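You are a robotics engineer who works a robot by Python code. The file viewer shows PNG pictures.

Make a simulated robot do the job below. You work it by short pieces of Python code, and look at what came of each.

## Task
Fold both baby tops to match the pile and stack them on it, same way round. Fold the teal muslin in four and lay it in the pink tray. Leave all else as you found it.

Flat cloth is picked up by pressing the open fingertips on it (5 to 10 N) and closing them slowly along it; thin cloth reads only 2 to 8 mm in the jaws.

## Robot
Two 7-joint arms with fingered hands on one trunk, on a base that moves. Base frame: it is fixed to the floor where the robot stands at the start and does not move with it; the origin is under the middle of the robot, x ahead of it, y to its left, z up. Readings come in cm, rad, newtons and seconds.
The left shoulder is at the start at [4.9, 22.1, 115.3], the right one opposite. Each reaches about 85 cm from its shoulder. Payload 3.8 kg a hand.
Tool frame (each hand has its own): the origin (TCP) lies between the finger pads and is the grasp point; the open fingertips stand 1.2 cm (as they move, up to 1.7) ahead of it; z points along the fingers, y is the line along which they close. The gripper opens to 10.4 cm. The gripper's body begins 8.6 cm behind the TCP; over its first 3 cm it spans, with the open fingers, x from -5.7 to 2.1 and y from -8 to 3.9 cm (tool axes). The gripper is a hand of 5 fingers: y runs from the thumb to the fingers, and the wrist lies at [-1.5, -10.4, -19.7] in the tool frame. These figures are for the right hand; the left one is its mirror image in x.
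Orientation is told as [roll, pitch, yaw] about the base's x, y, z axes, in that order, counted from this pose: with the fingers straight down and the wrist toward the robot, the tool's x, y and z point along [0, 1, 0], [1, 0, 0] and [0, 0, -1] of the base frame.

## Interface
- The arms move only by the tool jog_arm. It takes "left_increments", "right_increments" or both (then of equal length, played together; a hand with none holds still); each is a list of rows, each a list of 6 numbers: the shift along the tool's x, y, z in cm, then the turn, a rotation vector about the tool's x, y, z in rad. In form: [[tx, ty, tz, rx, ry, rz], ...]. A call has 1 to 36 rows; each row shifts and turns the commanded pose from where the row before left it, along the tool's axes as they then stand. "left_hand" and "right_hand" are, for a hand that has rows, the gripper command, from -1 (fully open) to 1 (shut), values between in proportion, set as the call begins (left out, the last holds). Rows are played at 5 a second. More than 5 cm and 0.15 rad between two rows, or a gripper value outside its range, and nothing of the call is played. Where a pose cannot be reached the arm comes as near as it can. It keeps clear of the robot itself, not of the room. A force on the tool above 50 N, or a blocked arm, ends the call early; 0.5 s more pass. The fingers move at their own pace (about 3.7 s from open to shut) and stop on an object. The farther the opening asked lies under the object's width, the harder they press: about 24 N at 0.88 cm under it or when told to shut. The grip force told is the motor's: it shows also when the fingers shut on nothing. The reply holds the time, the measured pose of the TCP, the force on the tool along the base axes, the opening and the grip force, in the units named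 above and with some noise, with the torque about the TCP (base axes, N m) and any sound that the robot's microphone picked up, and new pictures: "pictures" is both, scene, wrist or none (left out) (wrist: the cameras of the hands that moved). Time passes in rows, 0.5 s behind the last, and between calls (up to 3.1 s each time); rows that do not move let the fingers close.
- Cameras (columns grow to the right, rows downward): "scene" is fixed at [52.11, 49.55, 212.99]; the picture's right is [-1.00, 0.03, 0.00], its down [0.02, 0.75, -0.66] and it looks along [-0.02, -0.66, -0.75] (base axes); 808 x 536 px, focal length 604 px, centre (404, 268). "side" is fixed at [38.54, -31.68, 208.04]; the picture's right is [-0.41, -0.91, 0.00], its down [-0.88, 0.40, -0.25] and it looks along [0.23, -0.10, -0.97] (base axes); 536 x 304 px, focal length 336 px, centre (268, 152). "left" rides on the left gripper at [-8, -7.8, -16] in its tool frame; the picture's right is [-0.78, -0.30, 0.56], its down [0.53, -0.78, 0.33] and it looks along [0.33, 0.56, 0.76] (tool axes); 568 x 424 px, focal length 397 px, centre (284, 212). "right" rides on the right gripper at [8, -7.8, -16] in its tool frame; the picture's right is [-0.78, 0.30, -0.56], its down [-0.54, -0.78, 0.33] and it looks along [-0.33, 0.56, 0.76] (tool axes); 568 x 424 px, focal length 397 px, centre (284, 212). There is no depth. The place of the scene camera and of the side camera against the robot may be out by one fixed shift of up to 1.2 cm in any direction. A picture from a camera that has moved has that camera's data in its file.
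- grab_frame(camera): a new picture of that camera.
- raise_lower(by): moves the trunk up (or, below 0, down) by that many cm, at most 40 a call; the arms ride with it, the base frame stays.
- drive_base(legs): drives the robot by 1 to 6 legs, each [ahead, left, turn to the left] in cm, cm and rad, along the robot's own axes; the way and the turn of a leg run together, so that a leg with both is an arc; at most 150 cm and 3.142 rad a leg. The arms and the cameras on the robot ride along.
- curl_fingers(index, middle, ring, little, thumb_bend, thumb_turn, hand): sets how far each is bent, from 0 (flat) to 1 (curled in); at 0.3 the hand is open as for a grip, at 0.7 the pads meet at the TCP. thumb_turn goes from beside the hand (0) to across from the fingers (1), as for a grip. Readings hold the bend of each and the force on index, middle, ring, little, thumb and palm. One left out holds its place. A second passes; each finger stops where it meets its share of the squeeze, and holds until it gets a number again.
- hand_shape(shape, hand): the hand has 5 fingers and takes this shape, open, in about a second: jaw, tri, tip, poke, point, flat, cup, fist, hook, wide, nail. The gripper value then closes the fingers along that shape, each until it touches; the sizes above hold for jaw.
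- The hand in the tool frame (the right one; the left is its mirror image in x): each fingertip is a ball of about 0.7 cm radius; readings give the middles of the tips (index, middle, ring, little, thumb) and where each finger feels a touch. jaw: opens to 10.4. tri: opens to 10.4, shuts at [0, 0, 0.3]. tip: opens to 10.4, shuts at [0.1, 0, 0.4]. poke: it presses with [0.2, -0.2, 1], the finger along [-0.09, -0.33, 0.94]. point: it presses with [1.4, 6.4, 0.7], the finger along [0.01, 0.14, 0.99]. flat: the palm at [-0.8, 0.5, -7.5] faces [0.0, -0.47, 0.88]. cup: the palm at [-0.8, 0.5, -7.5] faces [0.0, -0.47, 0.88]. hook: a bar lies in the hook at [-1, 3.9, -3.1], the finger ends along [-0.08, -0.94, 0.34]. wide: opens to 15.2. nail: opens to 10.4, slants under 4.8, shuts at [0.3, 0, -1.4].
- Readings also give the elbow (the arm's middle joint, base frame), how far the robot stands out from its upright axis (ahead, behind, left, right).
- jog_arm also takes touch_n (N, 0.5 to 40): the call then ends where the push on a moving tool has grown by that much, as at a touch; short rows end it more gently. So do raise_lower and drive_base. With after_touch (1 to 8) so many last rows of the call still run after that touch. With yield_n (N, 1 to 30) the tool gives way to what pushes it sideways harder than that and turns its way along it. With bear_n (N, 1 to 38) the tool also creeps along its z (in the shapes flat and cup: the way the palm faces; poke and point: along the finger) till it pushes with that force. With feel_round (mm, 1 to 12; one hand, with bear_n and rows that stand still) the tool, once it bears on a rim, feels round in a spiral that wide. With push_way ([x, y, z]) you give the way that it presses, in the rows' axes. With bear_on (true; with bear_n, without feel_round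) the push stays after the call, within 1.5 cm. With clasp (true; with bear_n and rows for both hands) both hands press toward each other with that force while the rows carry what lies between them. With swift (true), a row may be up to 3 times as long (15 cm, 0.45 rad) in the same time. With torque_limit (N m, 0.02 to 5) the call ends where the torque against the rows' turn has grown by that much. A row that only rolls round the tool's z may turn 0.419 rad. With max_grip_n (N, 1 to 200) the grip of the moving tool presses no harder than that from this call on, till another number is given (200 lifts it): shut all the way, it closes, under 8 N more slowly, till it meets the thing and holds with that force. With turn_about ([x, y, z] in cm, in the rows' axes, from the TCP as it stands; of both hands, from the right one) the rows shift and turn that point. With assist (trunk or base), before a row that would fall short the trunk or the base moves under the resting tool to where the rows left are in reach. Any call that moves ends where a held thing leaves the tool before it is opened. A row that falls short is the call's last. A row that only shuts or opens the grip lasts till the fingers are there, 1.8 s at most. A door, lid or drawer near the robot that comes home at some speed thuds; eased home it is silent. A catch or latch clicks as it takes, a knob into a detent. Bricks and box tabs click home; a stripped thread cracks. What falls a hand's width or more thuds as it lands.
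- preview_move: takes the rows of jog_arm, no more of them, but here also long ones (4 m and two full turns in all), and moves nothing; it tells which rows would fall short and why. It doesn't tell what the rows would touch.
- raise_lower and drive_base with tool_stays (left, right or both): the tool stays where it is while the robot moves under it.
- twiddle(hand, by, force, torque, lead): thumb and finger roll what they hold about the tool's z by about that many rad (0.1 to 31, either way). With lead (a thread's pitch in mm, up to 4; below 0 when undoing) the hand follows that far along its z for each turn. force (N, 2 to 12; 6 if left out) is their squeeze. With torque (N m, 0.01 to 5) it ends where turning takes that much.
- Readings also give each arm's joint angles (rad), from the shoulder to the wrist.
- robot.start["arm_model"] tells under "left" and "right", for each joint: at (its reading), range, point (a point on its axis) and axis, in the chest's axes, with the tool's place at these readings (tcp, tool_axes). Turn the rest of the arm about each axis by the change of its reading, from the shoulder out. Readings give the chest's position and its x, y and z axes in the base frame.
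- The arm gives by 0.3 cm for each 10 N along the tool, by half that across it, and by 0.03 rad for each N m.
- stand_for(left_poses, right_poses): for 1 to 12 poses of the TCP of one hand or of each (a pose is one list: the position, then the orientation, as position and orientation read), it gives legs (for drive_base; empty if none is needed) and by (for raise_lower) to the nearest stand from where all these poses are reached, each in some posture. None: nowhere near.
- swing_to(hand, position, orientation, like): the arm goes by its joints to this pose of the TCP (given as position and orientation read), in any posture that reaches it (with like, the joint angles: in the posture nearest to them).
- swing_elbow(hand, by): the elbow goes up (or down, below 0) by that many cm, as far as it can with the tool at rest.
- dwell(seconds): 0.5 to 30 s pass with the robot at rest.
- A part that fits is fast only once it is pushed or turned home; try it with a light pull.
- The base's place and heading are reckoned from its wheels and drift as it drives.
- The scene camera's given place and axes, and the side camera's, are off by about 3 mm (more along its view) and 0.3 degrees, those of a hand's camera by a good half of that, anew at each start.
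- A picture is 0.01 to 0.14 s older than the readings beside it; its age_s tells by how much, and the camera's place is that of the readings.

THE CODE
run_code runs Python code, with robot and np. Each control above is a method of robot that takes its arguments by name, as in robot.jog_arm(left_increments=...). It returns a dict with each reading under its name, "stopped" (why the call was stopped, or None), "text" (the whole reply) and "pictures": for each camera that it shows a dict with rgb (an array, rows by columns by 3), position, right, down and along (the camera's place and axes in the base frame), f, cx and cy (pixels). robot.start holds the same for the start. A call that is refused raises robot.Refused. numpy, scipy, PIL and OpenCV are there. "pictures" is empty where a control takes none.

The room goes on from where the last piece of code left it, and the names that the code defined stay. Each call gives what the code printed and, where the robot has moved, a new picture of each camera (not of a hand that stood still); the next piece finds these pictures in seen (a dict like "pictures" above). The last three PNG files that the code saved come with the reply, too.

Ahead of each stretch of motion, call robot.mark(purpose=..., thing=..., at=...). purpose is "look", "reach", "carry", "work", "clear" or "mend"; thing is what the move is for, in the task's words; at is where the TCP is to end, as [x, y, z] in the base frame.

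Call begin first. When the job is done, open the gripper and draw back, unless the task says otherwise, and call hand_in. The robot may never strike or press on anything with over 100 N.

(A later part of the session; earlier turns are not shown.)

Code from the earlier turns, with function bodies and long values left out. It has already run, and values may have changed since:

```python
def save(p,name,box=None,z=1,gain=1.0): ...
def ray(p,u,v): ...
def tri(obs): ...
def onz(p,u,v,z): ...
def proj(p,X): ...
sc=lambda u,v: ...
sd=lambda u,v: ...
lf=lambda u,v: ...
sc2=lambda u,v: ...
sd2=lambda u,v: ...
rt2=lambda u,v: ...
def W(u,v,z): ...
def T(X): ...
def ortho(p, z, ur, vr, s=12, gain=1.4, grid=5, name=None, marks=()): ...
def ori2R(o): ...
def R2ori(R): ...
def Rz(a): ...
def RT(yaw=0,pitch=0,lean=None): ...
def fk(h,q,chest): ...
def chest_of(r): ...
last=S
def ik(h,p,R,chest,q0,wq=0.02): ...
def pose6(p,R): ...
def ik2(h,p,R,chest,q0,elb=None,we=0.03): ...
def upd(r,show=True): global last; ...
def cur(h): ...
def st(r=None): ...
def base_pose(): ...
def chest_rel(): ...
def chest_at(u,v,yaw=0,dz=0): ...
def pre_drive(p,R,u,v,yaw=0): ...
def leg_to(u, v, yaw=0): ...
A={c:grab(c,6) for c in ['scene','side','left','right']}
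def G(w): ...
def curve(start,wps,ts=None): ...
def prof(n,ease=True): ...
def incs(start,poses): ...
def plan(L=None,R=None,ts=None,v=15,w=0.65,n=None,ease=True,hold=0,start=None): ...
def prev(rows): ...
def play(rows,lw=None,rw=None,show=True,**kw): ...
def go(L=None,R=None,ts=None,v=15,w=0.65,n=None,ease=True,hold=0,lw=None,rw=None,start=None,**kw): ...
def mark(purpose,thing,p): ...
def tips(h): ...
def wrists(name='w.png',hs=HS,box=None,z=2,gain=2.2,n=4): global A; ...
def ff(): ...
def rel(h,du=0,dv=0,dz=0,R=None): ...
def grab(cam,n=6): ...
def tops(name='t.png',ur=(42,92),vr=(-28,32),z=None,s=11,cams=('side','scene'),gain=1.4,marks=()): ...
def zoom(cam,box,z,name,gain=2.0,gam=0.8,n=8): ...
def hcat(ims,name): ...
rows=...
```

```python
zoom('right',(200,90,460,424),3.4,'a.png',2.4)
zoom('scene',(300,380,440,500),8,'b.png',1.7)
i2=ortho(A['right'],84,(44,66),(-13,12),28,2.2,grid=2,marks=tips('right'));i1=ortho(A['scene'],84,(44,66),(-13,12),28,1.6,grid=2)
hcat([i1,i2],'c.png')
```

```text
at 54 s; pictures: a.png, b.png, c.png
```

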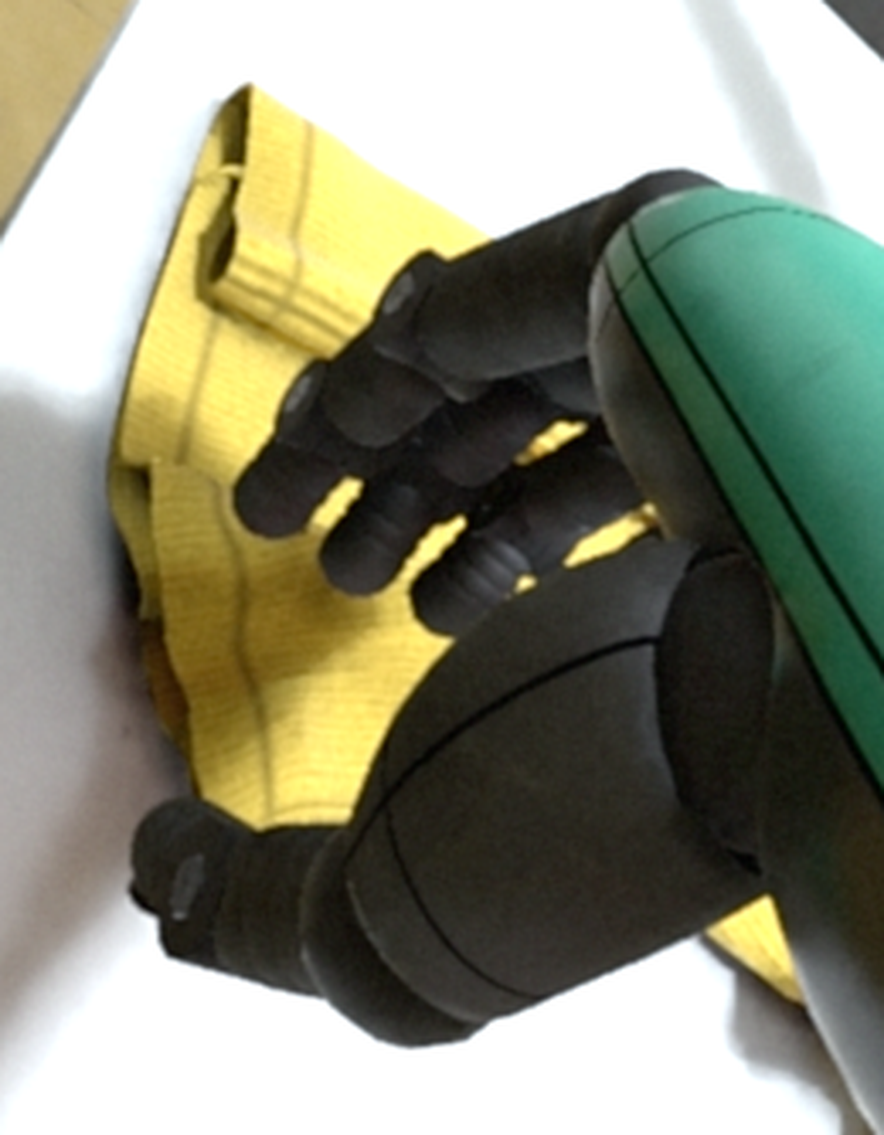

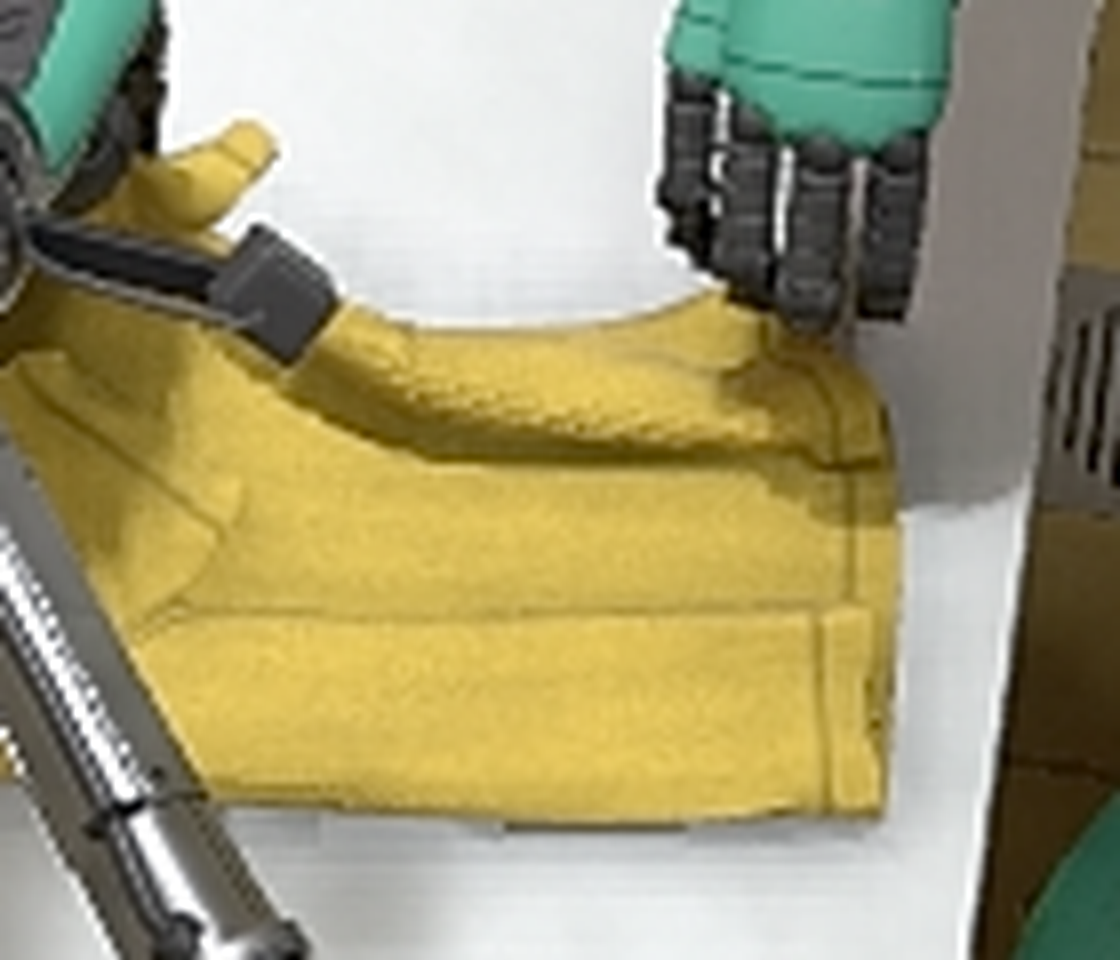

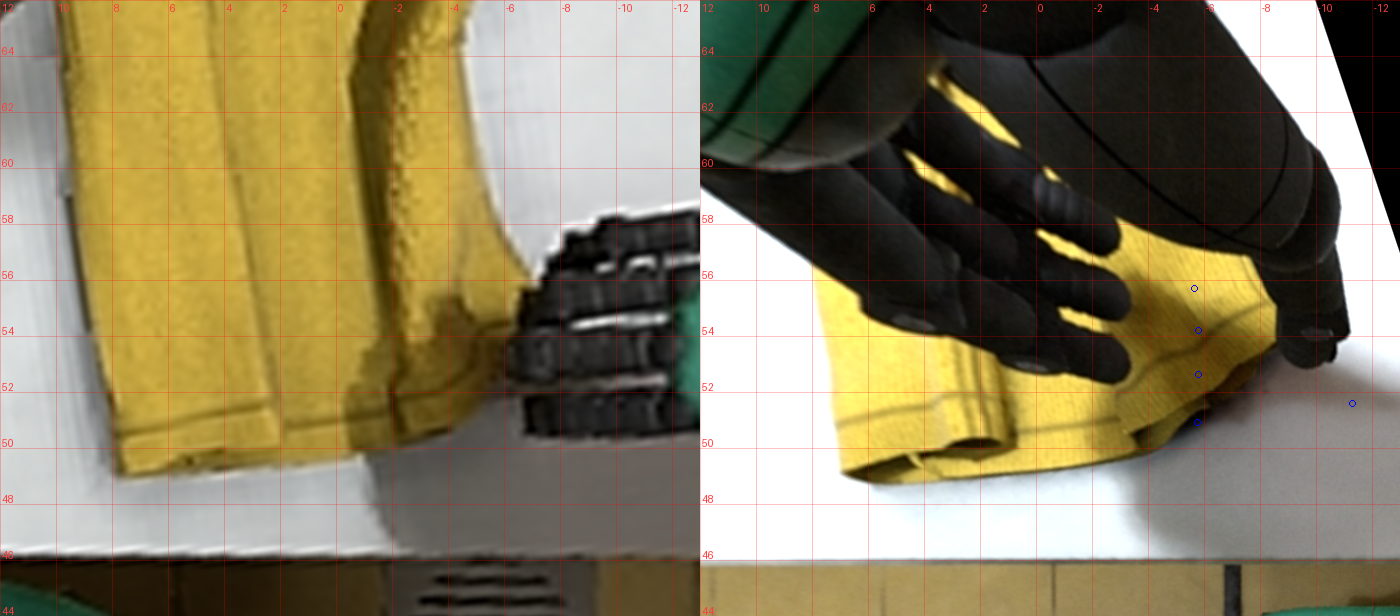

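```python
r=go(R=[(W(55.0,-5.7,85.2),RT(90,14))],v=7,rw=3.2)
r=go(R=[rel('right',0,0,-0.2)],n=1,hold=4,bear_n=3)
wrists('a.png',hs=['right'],gain=1.8)
p,_=cur('right')
r=go(R=[(W(50.9,-8.9,p[2]),RT(90,14))],n=7,bear_n=3)
wrists('b.png',gain=1.8);tops('c.png')
```

```text
t 55.9 stopped None
  L uvz [72.95 -6.53 89.95] rpy [  0. -10. -90.] F [ 0.2  0.2 -0.2] w 0.0 g 23.6 elb [ 51.  30. 106.] q [ 1.03  0.31 -1.08  1.33  1.52 -1.06 -0.85]
  R uvz [55.02 -5.74 85.14] rpy [  0. -14.  90.] F [ 0.2 -0.2  0. ] w 3.1 g 0.1 elb [ 39. -46. 114.] q [ 1.08  1.14 -1.59  2.1   1.88 -0.59 -1.06]
  TEXT: ["right joints allow a turn about the tool's z of: [0.175, -2.967]"]
t 57.2 stopped None
  L uvz [72.93 -6.53 89.96] rpy [  0. -10. -90.] F [ 0.2  0.3 -0.1] w 0.0 g 23.8 elb [ 51.  30. 106.] q [ 1.03  0.31 -1.08  1.33  1.52 -1.06 -0.85]
  R uvz [55.02 -5.62 84.63] rpy [  0. -14.  90.] F [ 0.1 -0.5  3. ] w 3.13 g 0.0 elb [ 39. -45. 113.] q [ 1.07  1.13 -1.59  2.09  1.88 -0.58 -1.07]
  TEXT: ["right joints allow a turn about the tool's z of: [0.175, -2.967]"]
t 59.1 stopped None
  L uvz [72.9  -6.52 89.96] rpy [  0. -10. -90.] F [-0.1  0.  -0.3] w 0.0 g 24.2 elb [ 51.  30. 106.] q [ 1.03  0.31 -1.08  1.33  1.52 -1.06 -0.85]
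  R uvz [51.01 -8.71 84.53] rpy [ -0. -14.  90.] F [1.7 0.9 7.9] w 3.22 g 0.0 elb [ 35. -48. 115.] q [ 1.    1.29 -1.59  2.2   1.92 -0.56 -1.2 ]
  TEXT: ["right joints allow a turn about the tool's z of: [0.349, -3.84]"]
at 59 s; pictures: scene, right, side, a.png, b.png, c.png
```

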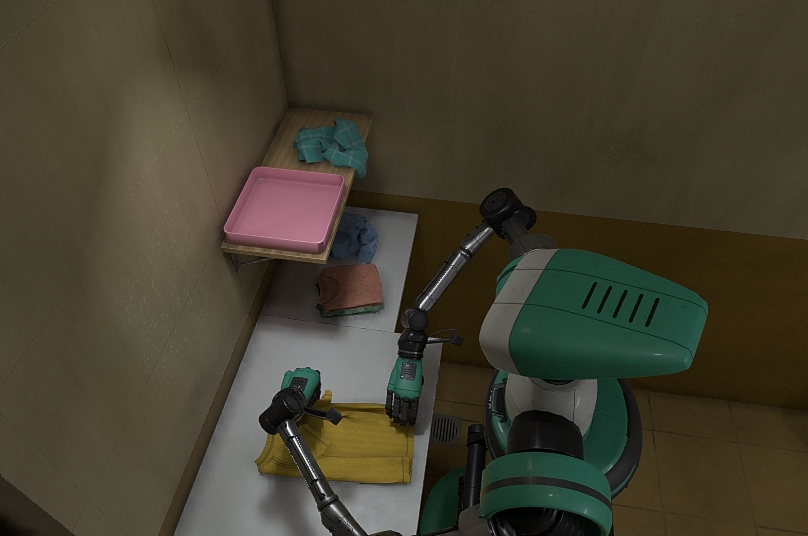

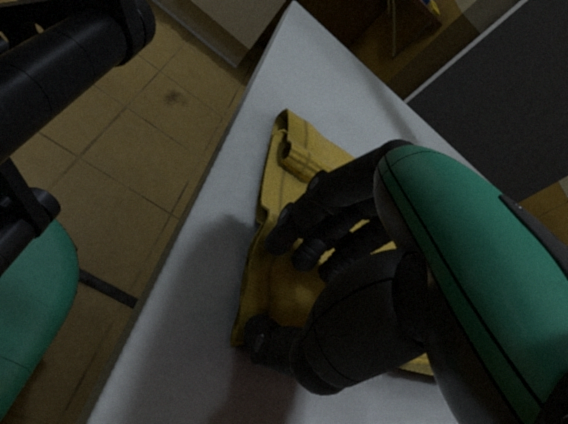

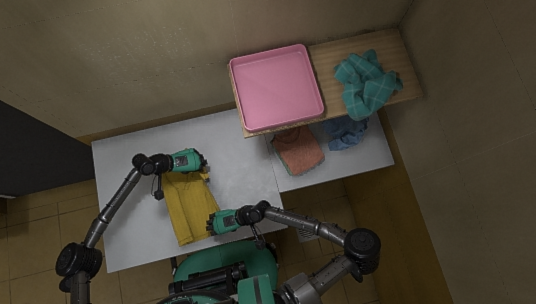

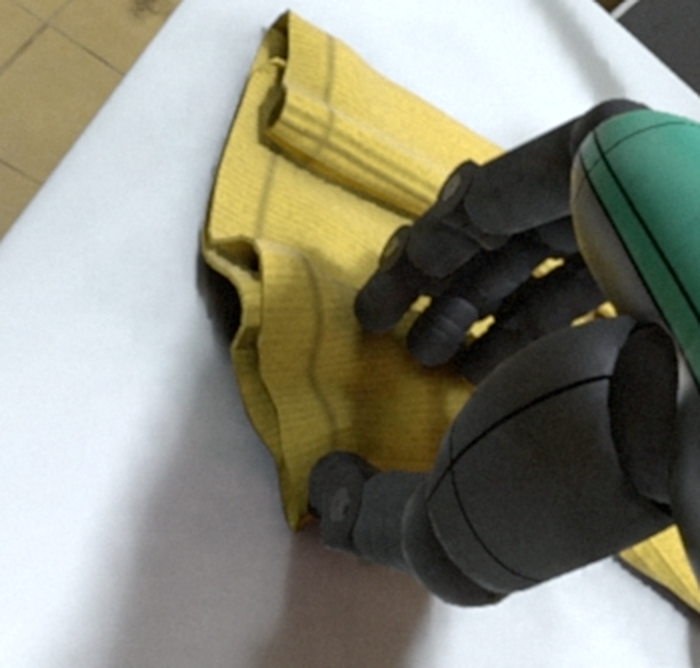

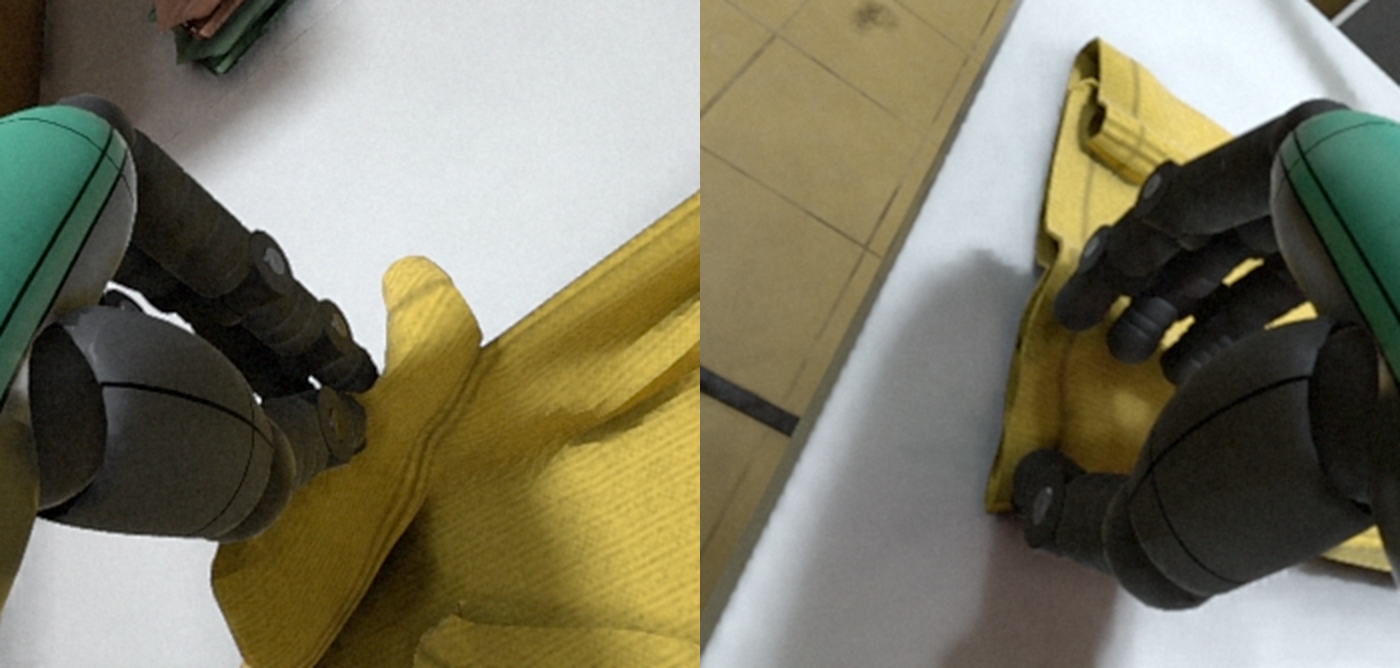

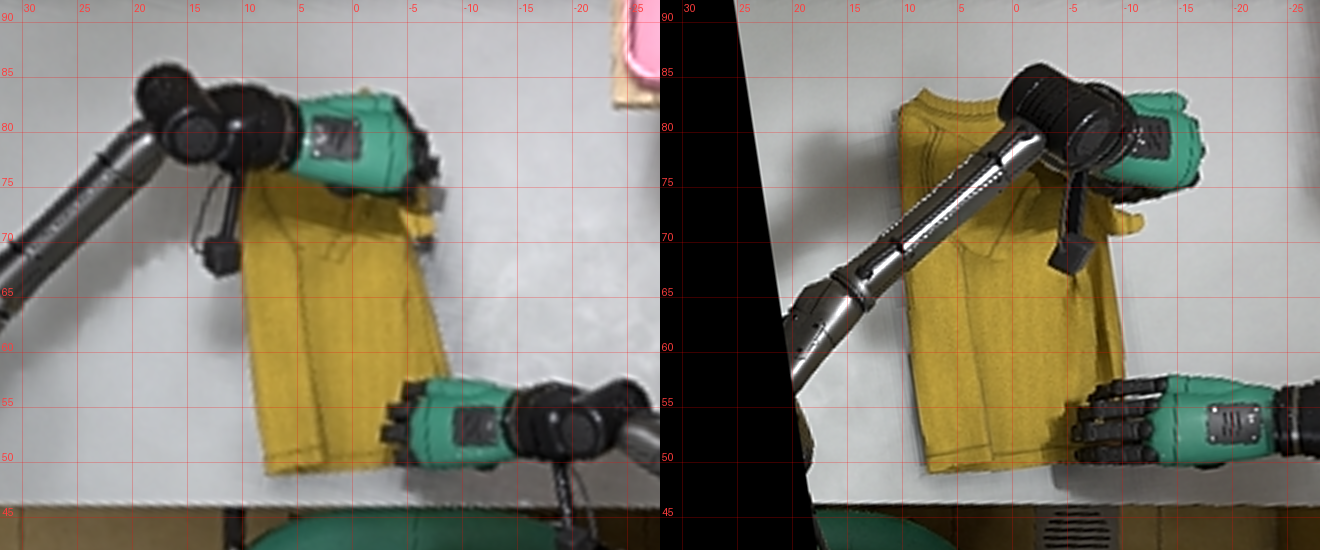

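```python
r=go(R=[(W(50.9,-8.9,84.1),RT(90,3))],n=4,hold=2,bear_n=7)
r=go(R=[rel('right',0,0.5,0)],n=4,ease=False,hold=4,bear_n=7,rw=0,max_grip_n=10)
print(last['right_fingertips'])
zoom('right',(170,150,460,424),3.4,'a.png',2.6)
```

```text
t 60.8 stopped None
  L uvz [72.92 -6.53 89.96] rpy [  0. -10. -90.] F [-0.3  0.1 -0.2] w 0.0 g 23.6 elb [ 51.  30. 106.] q [ 1.03  0.31 -1.08  1.33  1.52 -1.06 -0.85]
  R uvz [50.9  -9.04 84.17] rpy [ 0. -3. 90.] F [ 0.5 -0.4  4.9] w 3.35 g 0.2 elb [ 36. -47. 115.] q [ 1.09  1.23 -1.63  2.26  1.52 -0.67 -0.75]
  TEXT: ["right joints allow a turn about the tool's z of: [0.873, -3.84]"]
t 62.8 stopped None
  L uvz [72.9  -6.53 89.97] rpy [  0. -10. -90.] F [-0.1  0.1 -0.1] w 0.0 g 24.0 elb [ 51.  30. 106.] q [ 1.03  0.31 -1.08  1.33  1.52 -1.06 -0.85]
  R uvz [50.9  -8.56 84.16] rpy [ 0. -3. 90.] F [ 0.4 -0.3  7.2] w 0.0 g 9.7 elb [ 37. -47. 115.] q [ 1.09  1.22 -1.63  2.26  1.5  -0.67 -0.73]
  TEXT: ["right joints allow a turn about the tool's z of: [0.873, -4.014]"]
[[0.54, 0.13, 0.38], [-1.07, 0.31, 0.54], [-2.72, 0.07, 0.08], [-4.21, 0.26, -1.21], [-0.01, -0.97, 0.39]]
at 63 s; pictures: scene, right, side, a.png
```

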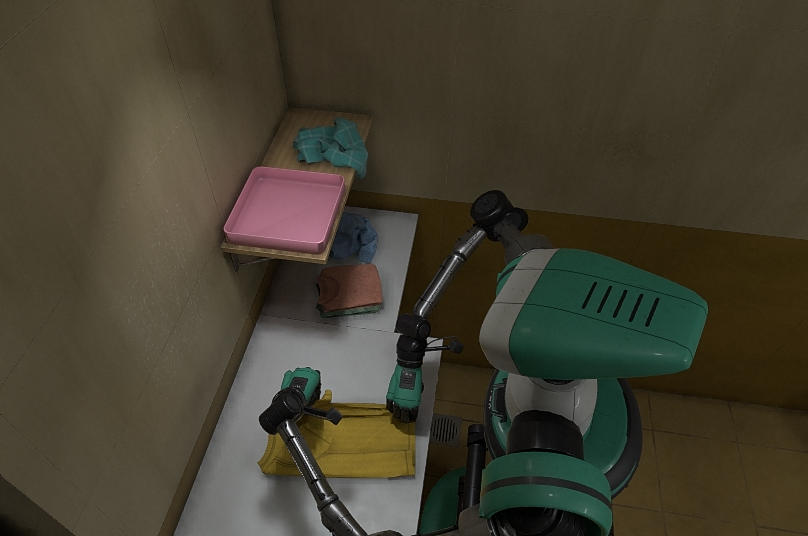

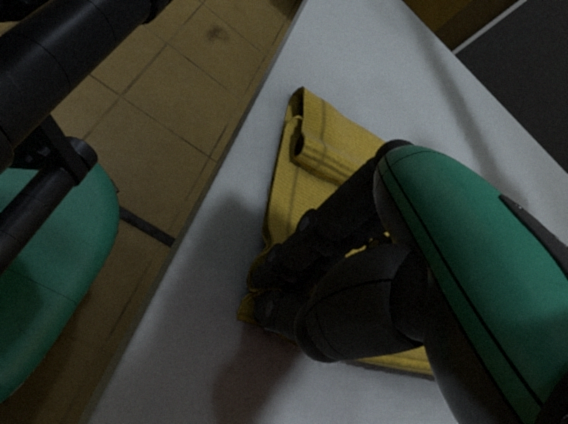

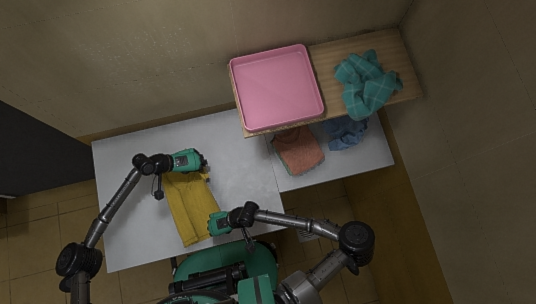

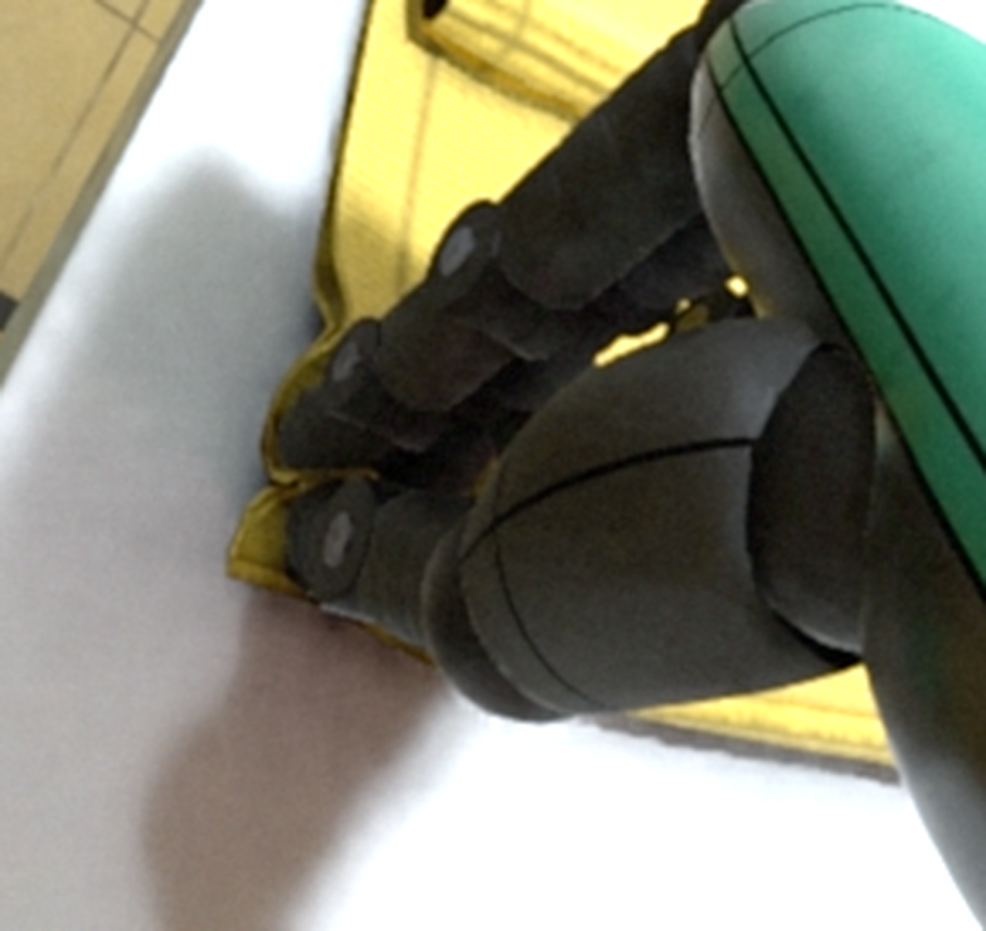

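```python
tops('c.png',ur=(44,88),vr=(-16,16),s=20,z=83.6)
```

```text
at 63 s; pictures: c.png
```

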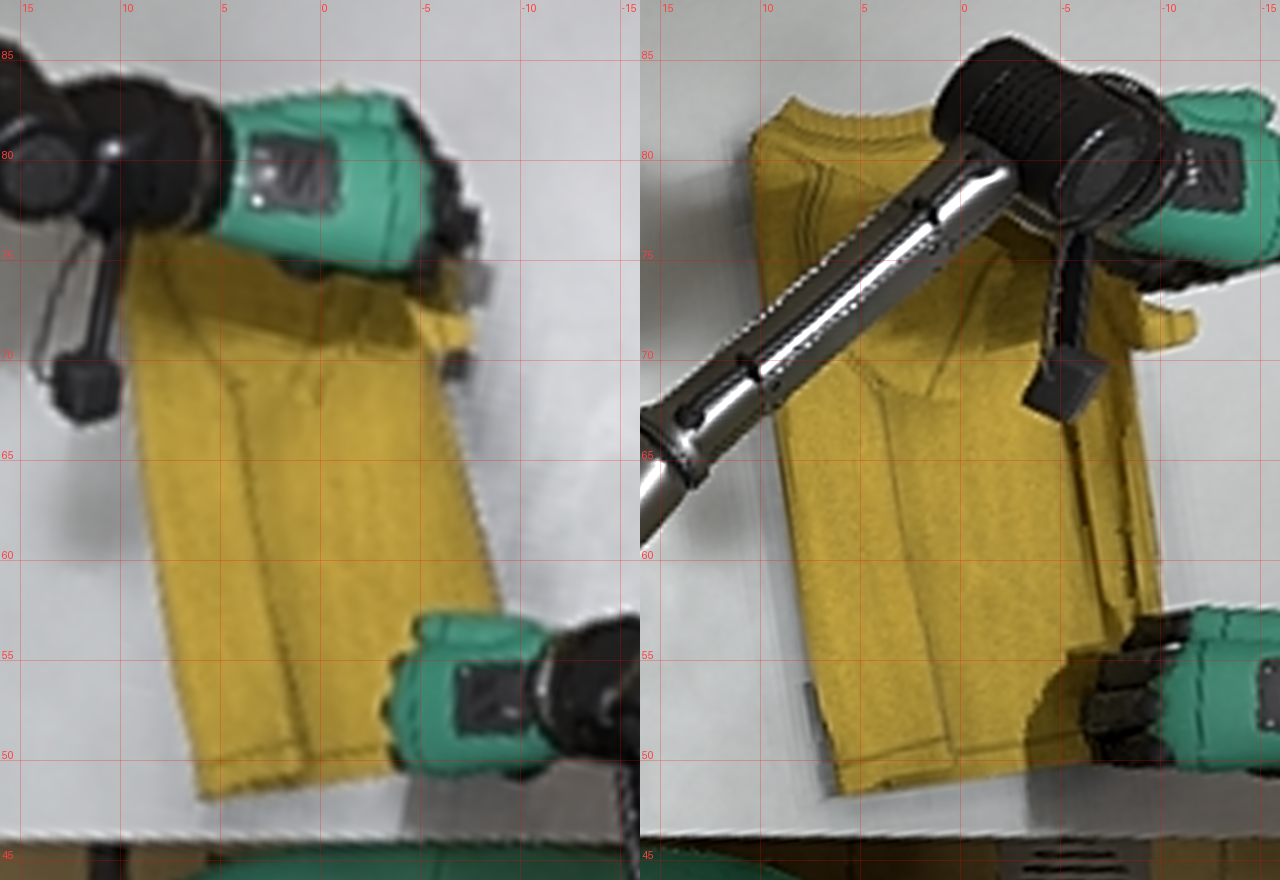

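```python
mark('work','yellow baby top, fold the right side in',W(72.6,1.2,85.6))
rows=plan([(W(72.9,-5.5,90.3),RT(-88,14)),(W(72.8,-3.5,90),RT(-87,20)),(W(72.7,-0.8,88.2),RT(-86,28)),(W(72.6,1.0,85.7),RT(-85,36))],
          [(W(50.9,-8.4,85.7),RT(92,-2)),(W(50.8,-7.5,86.8),RT(93,-12)),(W(50.6,-6.2,86.7),RT(95,-26)),(W(50.5,-5.0,85.7),RT(96,-38))],v=6)
if 'every row' in prev(rows)['text']:
    r=play(rows)
    wrists('b.png',gain=1.8);tops('c.png',ur=(44,88),vr=(-16,16),s=20,z=83.6)
```

```text
preview 15 rows: every row is in reach
left fingertips at the last pose, as now bent (base frame): [[71.0, -12.5, 85.6], [72.6, -12.7, 85.6], [74.4, -12.4, 85.7], [75.9, -12.0, 86.8], [71.7, -11.8, 85.1]]
right fingertips at the last pose, as now bent (base frame): [[48.1, -14.0, 85.0], [49.8, -14.2, 84.8], [51.4, -14.2, 85.4], [53.0, -13.4, 86.2], [48.7, -15.0, 85.7]]
t 66.2 stopped None
  L uvz [72.61  1.03 85.75] rpy [ -0. -36. -85.] F [-0.5 -0.4  0. ] w 0.0 g 24.3 elb [ 43.  35. 100.] q [ 0.63  0.47 -0.75  1.32  1.96 -0.98 -1.45]
  R uvz [50.45 -4.93 85.37] rpy [ 0. 38. 96.] F [ 0.1 -0.3  0. ] w 0.0 g 10.0 elb [ 51. -33. 112.] q [ 1.3   0.56 -1.73  2.15  1.14 -1.48 -0.04]
  TEXT: ["left joints allow a turn about the tool's z of: [1.92, -0.524]", "right joints allow a turn about the tool's z of: [1.222, -2.967]"]
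at 66 s; pictures: scene, right, left, side, b.png, c.png
```

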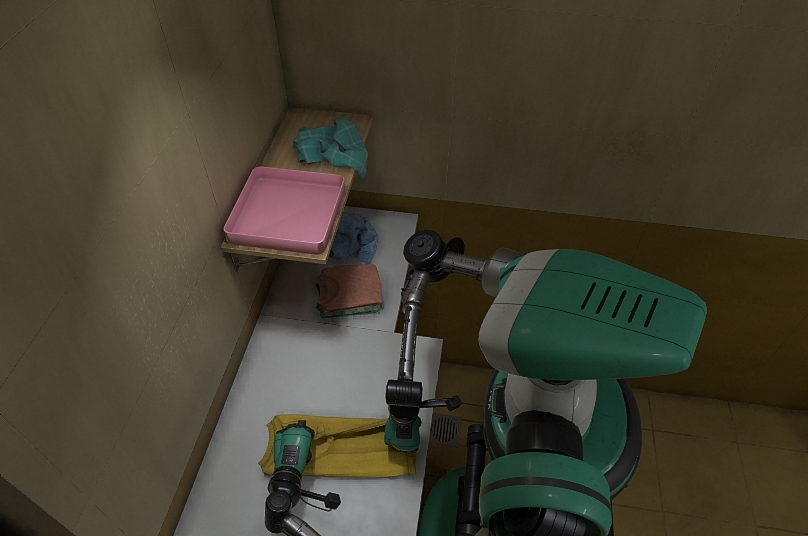

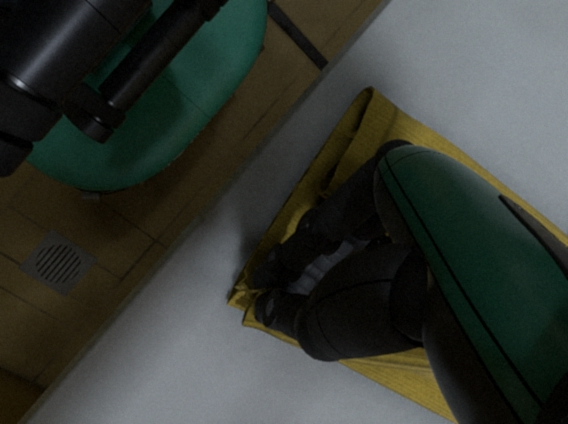

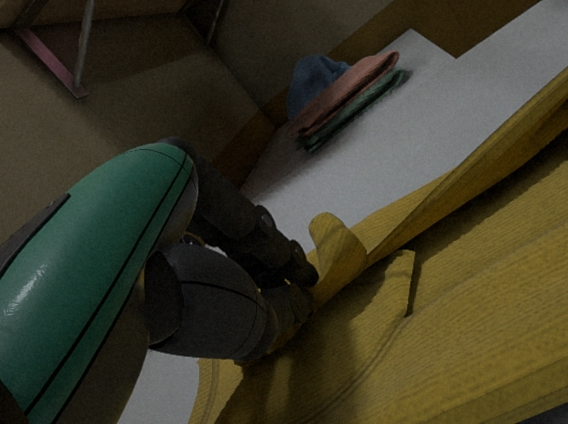

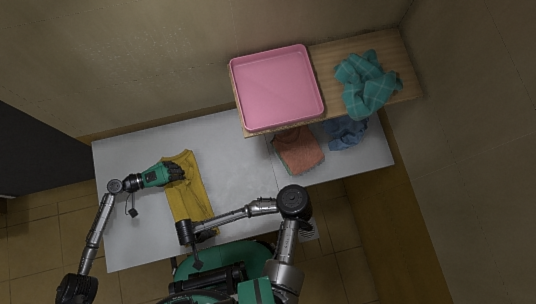

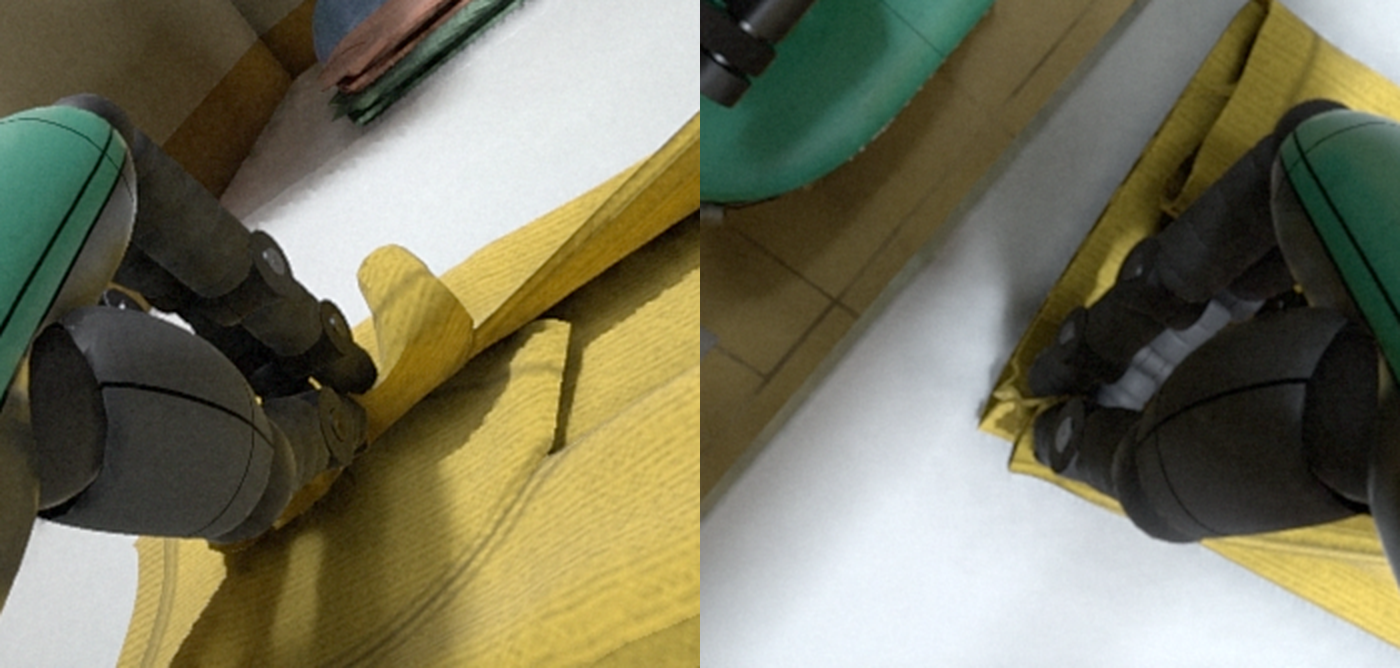

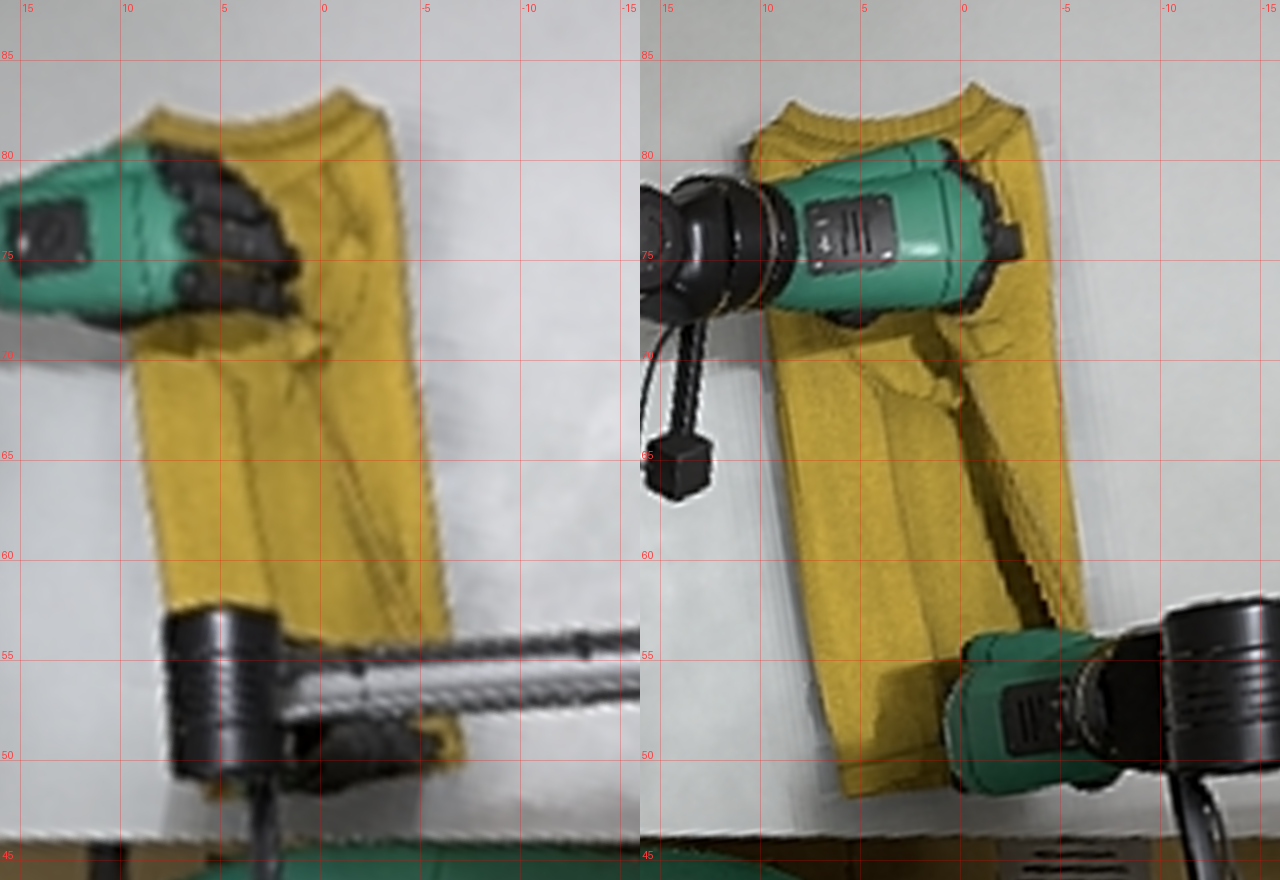

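```python
mark('clear','yellow baby top',W(72,8,88))
r=go([(W(72.5,2.2,85.8),RT(-85,14))],[(W(50.4,-3.7,85.7),RT(96,-12))],n=6,lw=3.2,rw=3.0)
wrists('b.png',gain=1.8);tops('c.png',ur=(44,88),vr=(-16,16),s=20,z=83.6)
```

```text
t 67.9 stopped None
  L uvz [72.54  2.14 85.78] rpy [  0. -14. -85.] F [-0.1 -0.2  0. ] w 3.25 g 0.1 elb [ 46.  37. 104.] q [ 0.85  0.55 -0.99  1.46  1.61 -0.98 -0.99]
  R uvz [50.4  -3.76 85.73] rpy [ 0. 12. 96.] F [ 0.  -0.3 -0.2] w 2.85 g 0.0 elb [ 45. -41. 112.] q [ 1.19  0.89 -1.62  2.27  1.23 -1.04 -0.32]
  TEXT: ["left joints allow a turn about the tool's z of: [2.094, -2.793]", "right joints allow a turn about the tool's z of: [1.745, -3.316]"]
at 68 s; pictures: scene, right, left, side, b.png, c.png
```

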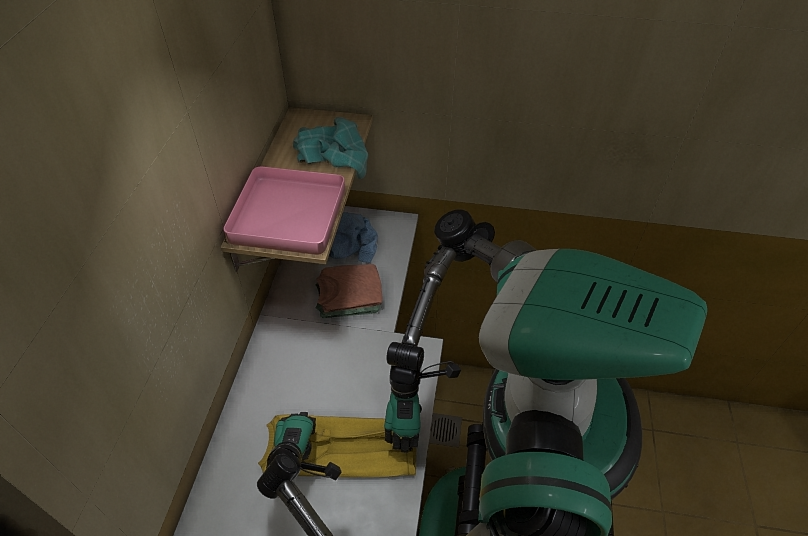

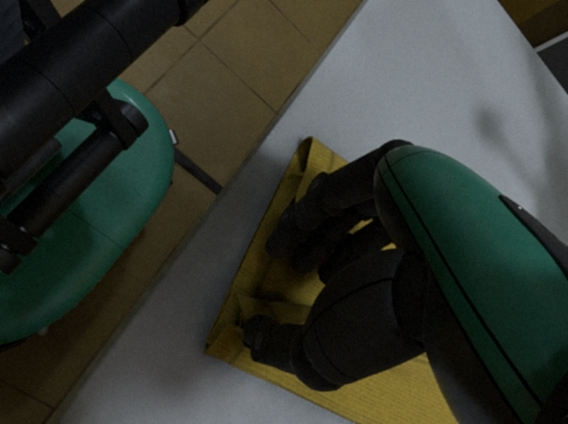

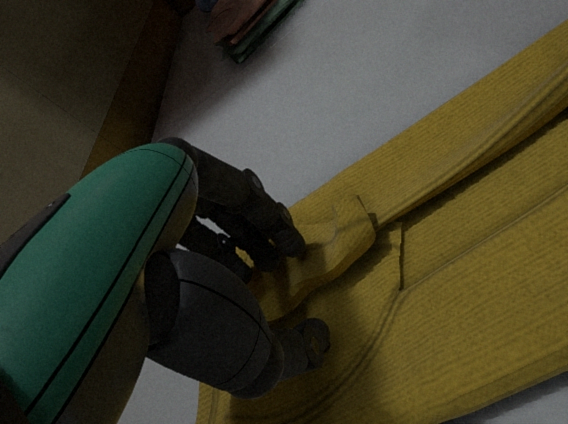

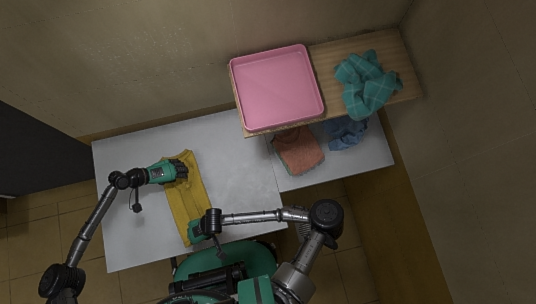

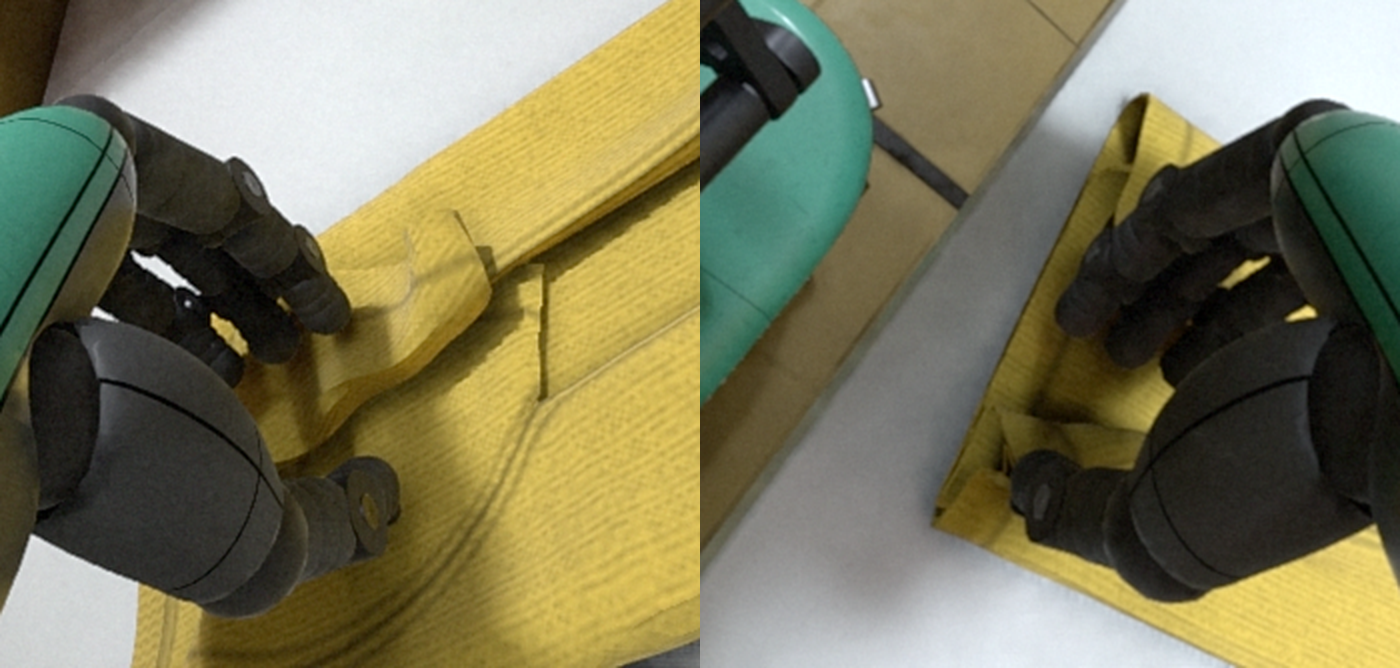

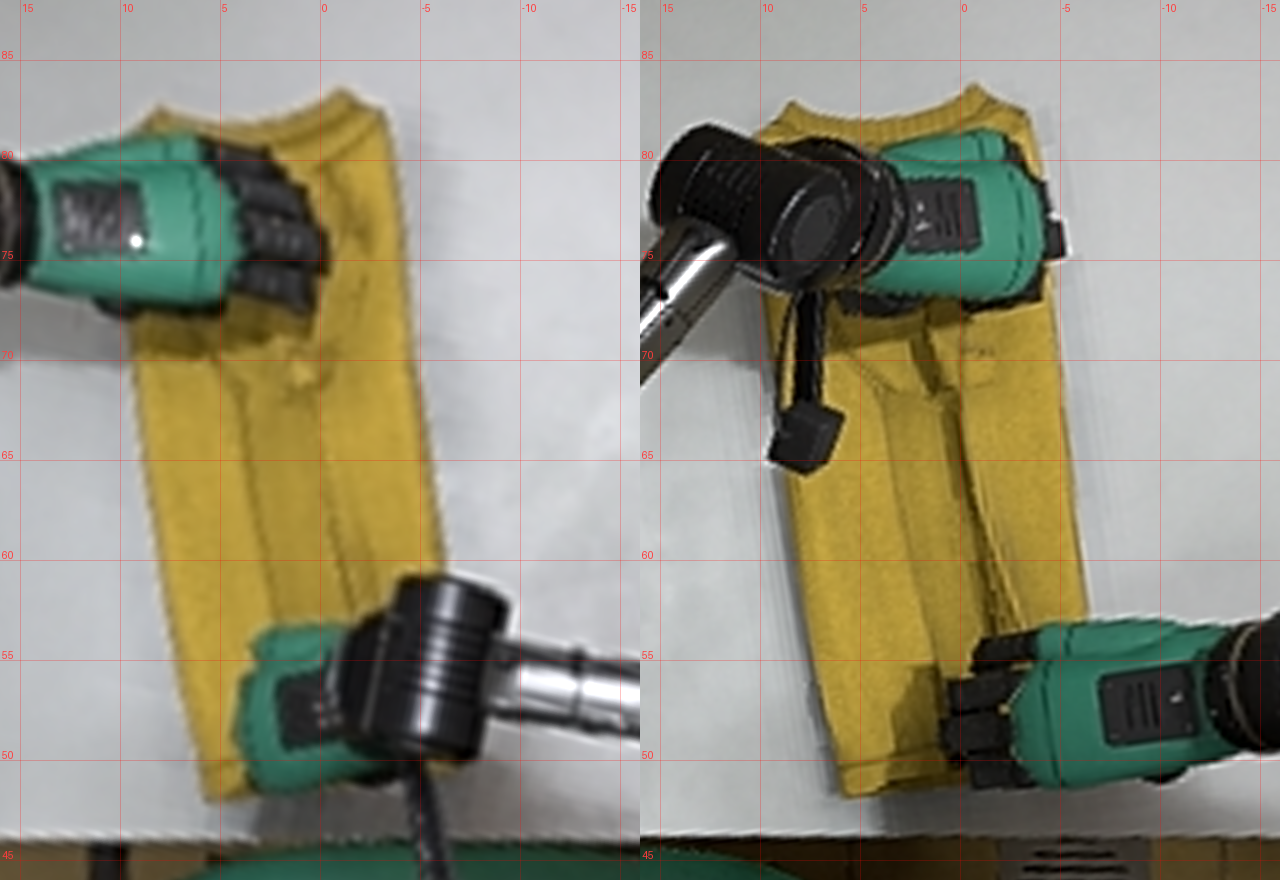

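```python
rows=plan([(W(72.3,4.5,85.7),RT(-85,-6)),(W(72.0,8.5,85.9),RT(-85,-10)),(W(71.8,11.5,87.2),RT(-85,-8)),(W(72,16,92),RT(-75,0))],
          [(W(50.2,-2.2,85.7),RT(96,6)),(W(50.0,0.2,85.8),RT(96,12)),(W(49.9,1.8,87.2),RT(96,10)),(W(50,0,92),RT(85,0))],v=8)
r=play(rows)
wrists('b.png',gain=1.8);tops('c.png',ur=(44,88),vr=(-16,16),s=20,z=83.6)
```

```text
t 72.4 stopped None
  L uvz [72.02 16.09 91.96] rpy [ -1.   0. -75.] F [0.1 0.  0.1] w 3.25 g 0.0 elb [ 44.  45. 110.] q [ 0.96  0.89 -0.97  1.7   1.58 -1.15 -0.7 ]
  R uvz [50.04  0.04 92.  ] rpy [ 0.  0. 85.] F [ 0.2 -0.2 -0.2] w 2.85 g 0.1 elb [ 43. -43. 113.] q [ 1.19  0.96 -1.51  2.4   1.21 -0.91 -0.07]
  TEXT: ["left joints allow a turn about the tool's z of: [2.443, -3.316]", "right joints allow a turn about the tool's z of: [0.349, -3.491]"]
at 72 s; pictures: scene, right, left, side, b.png, c.png
```

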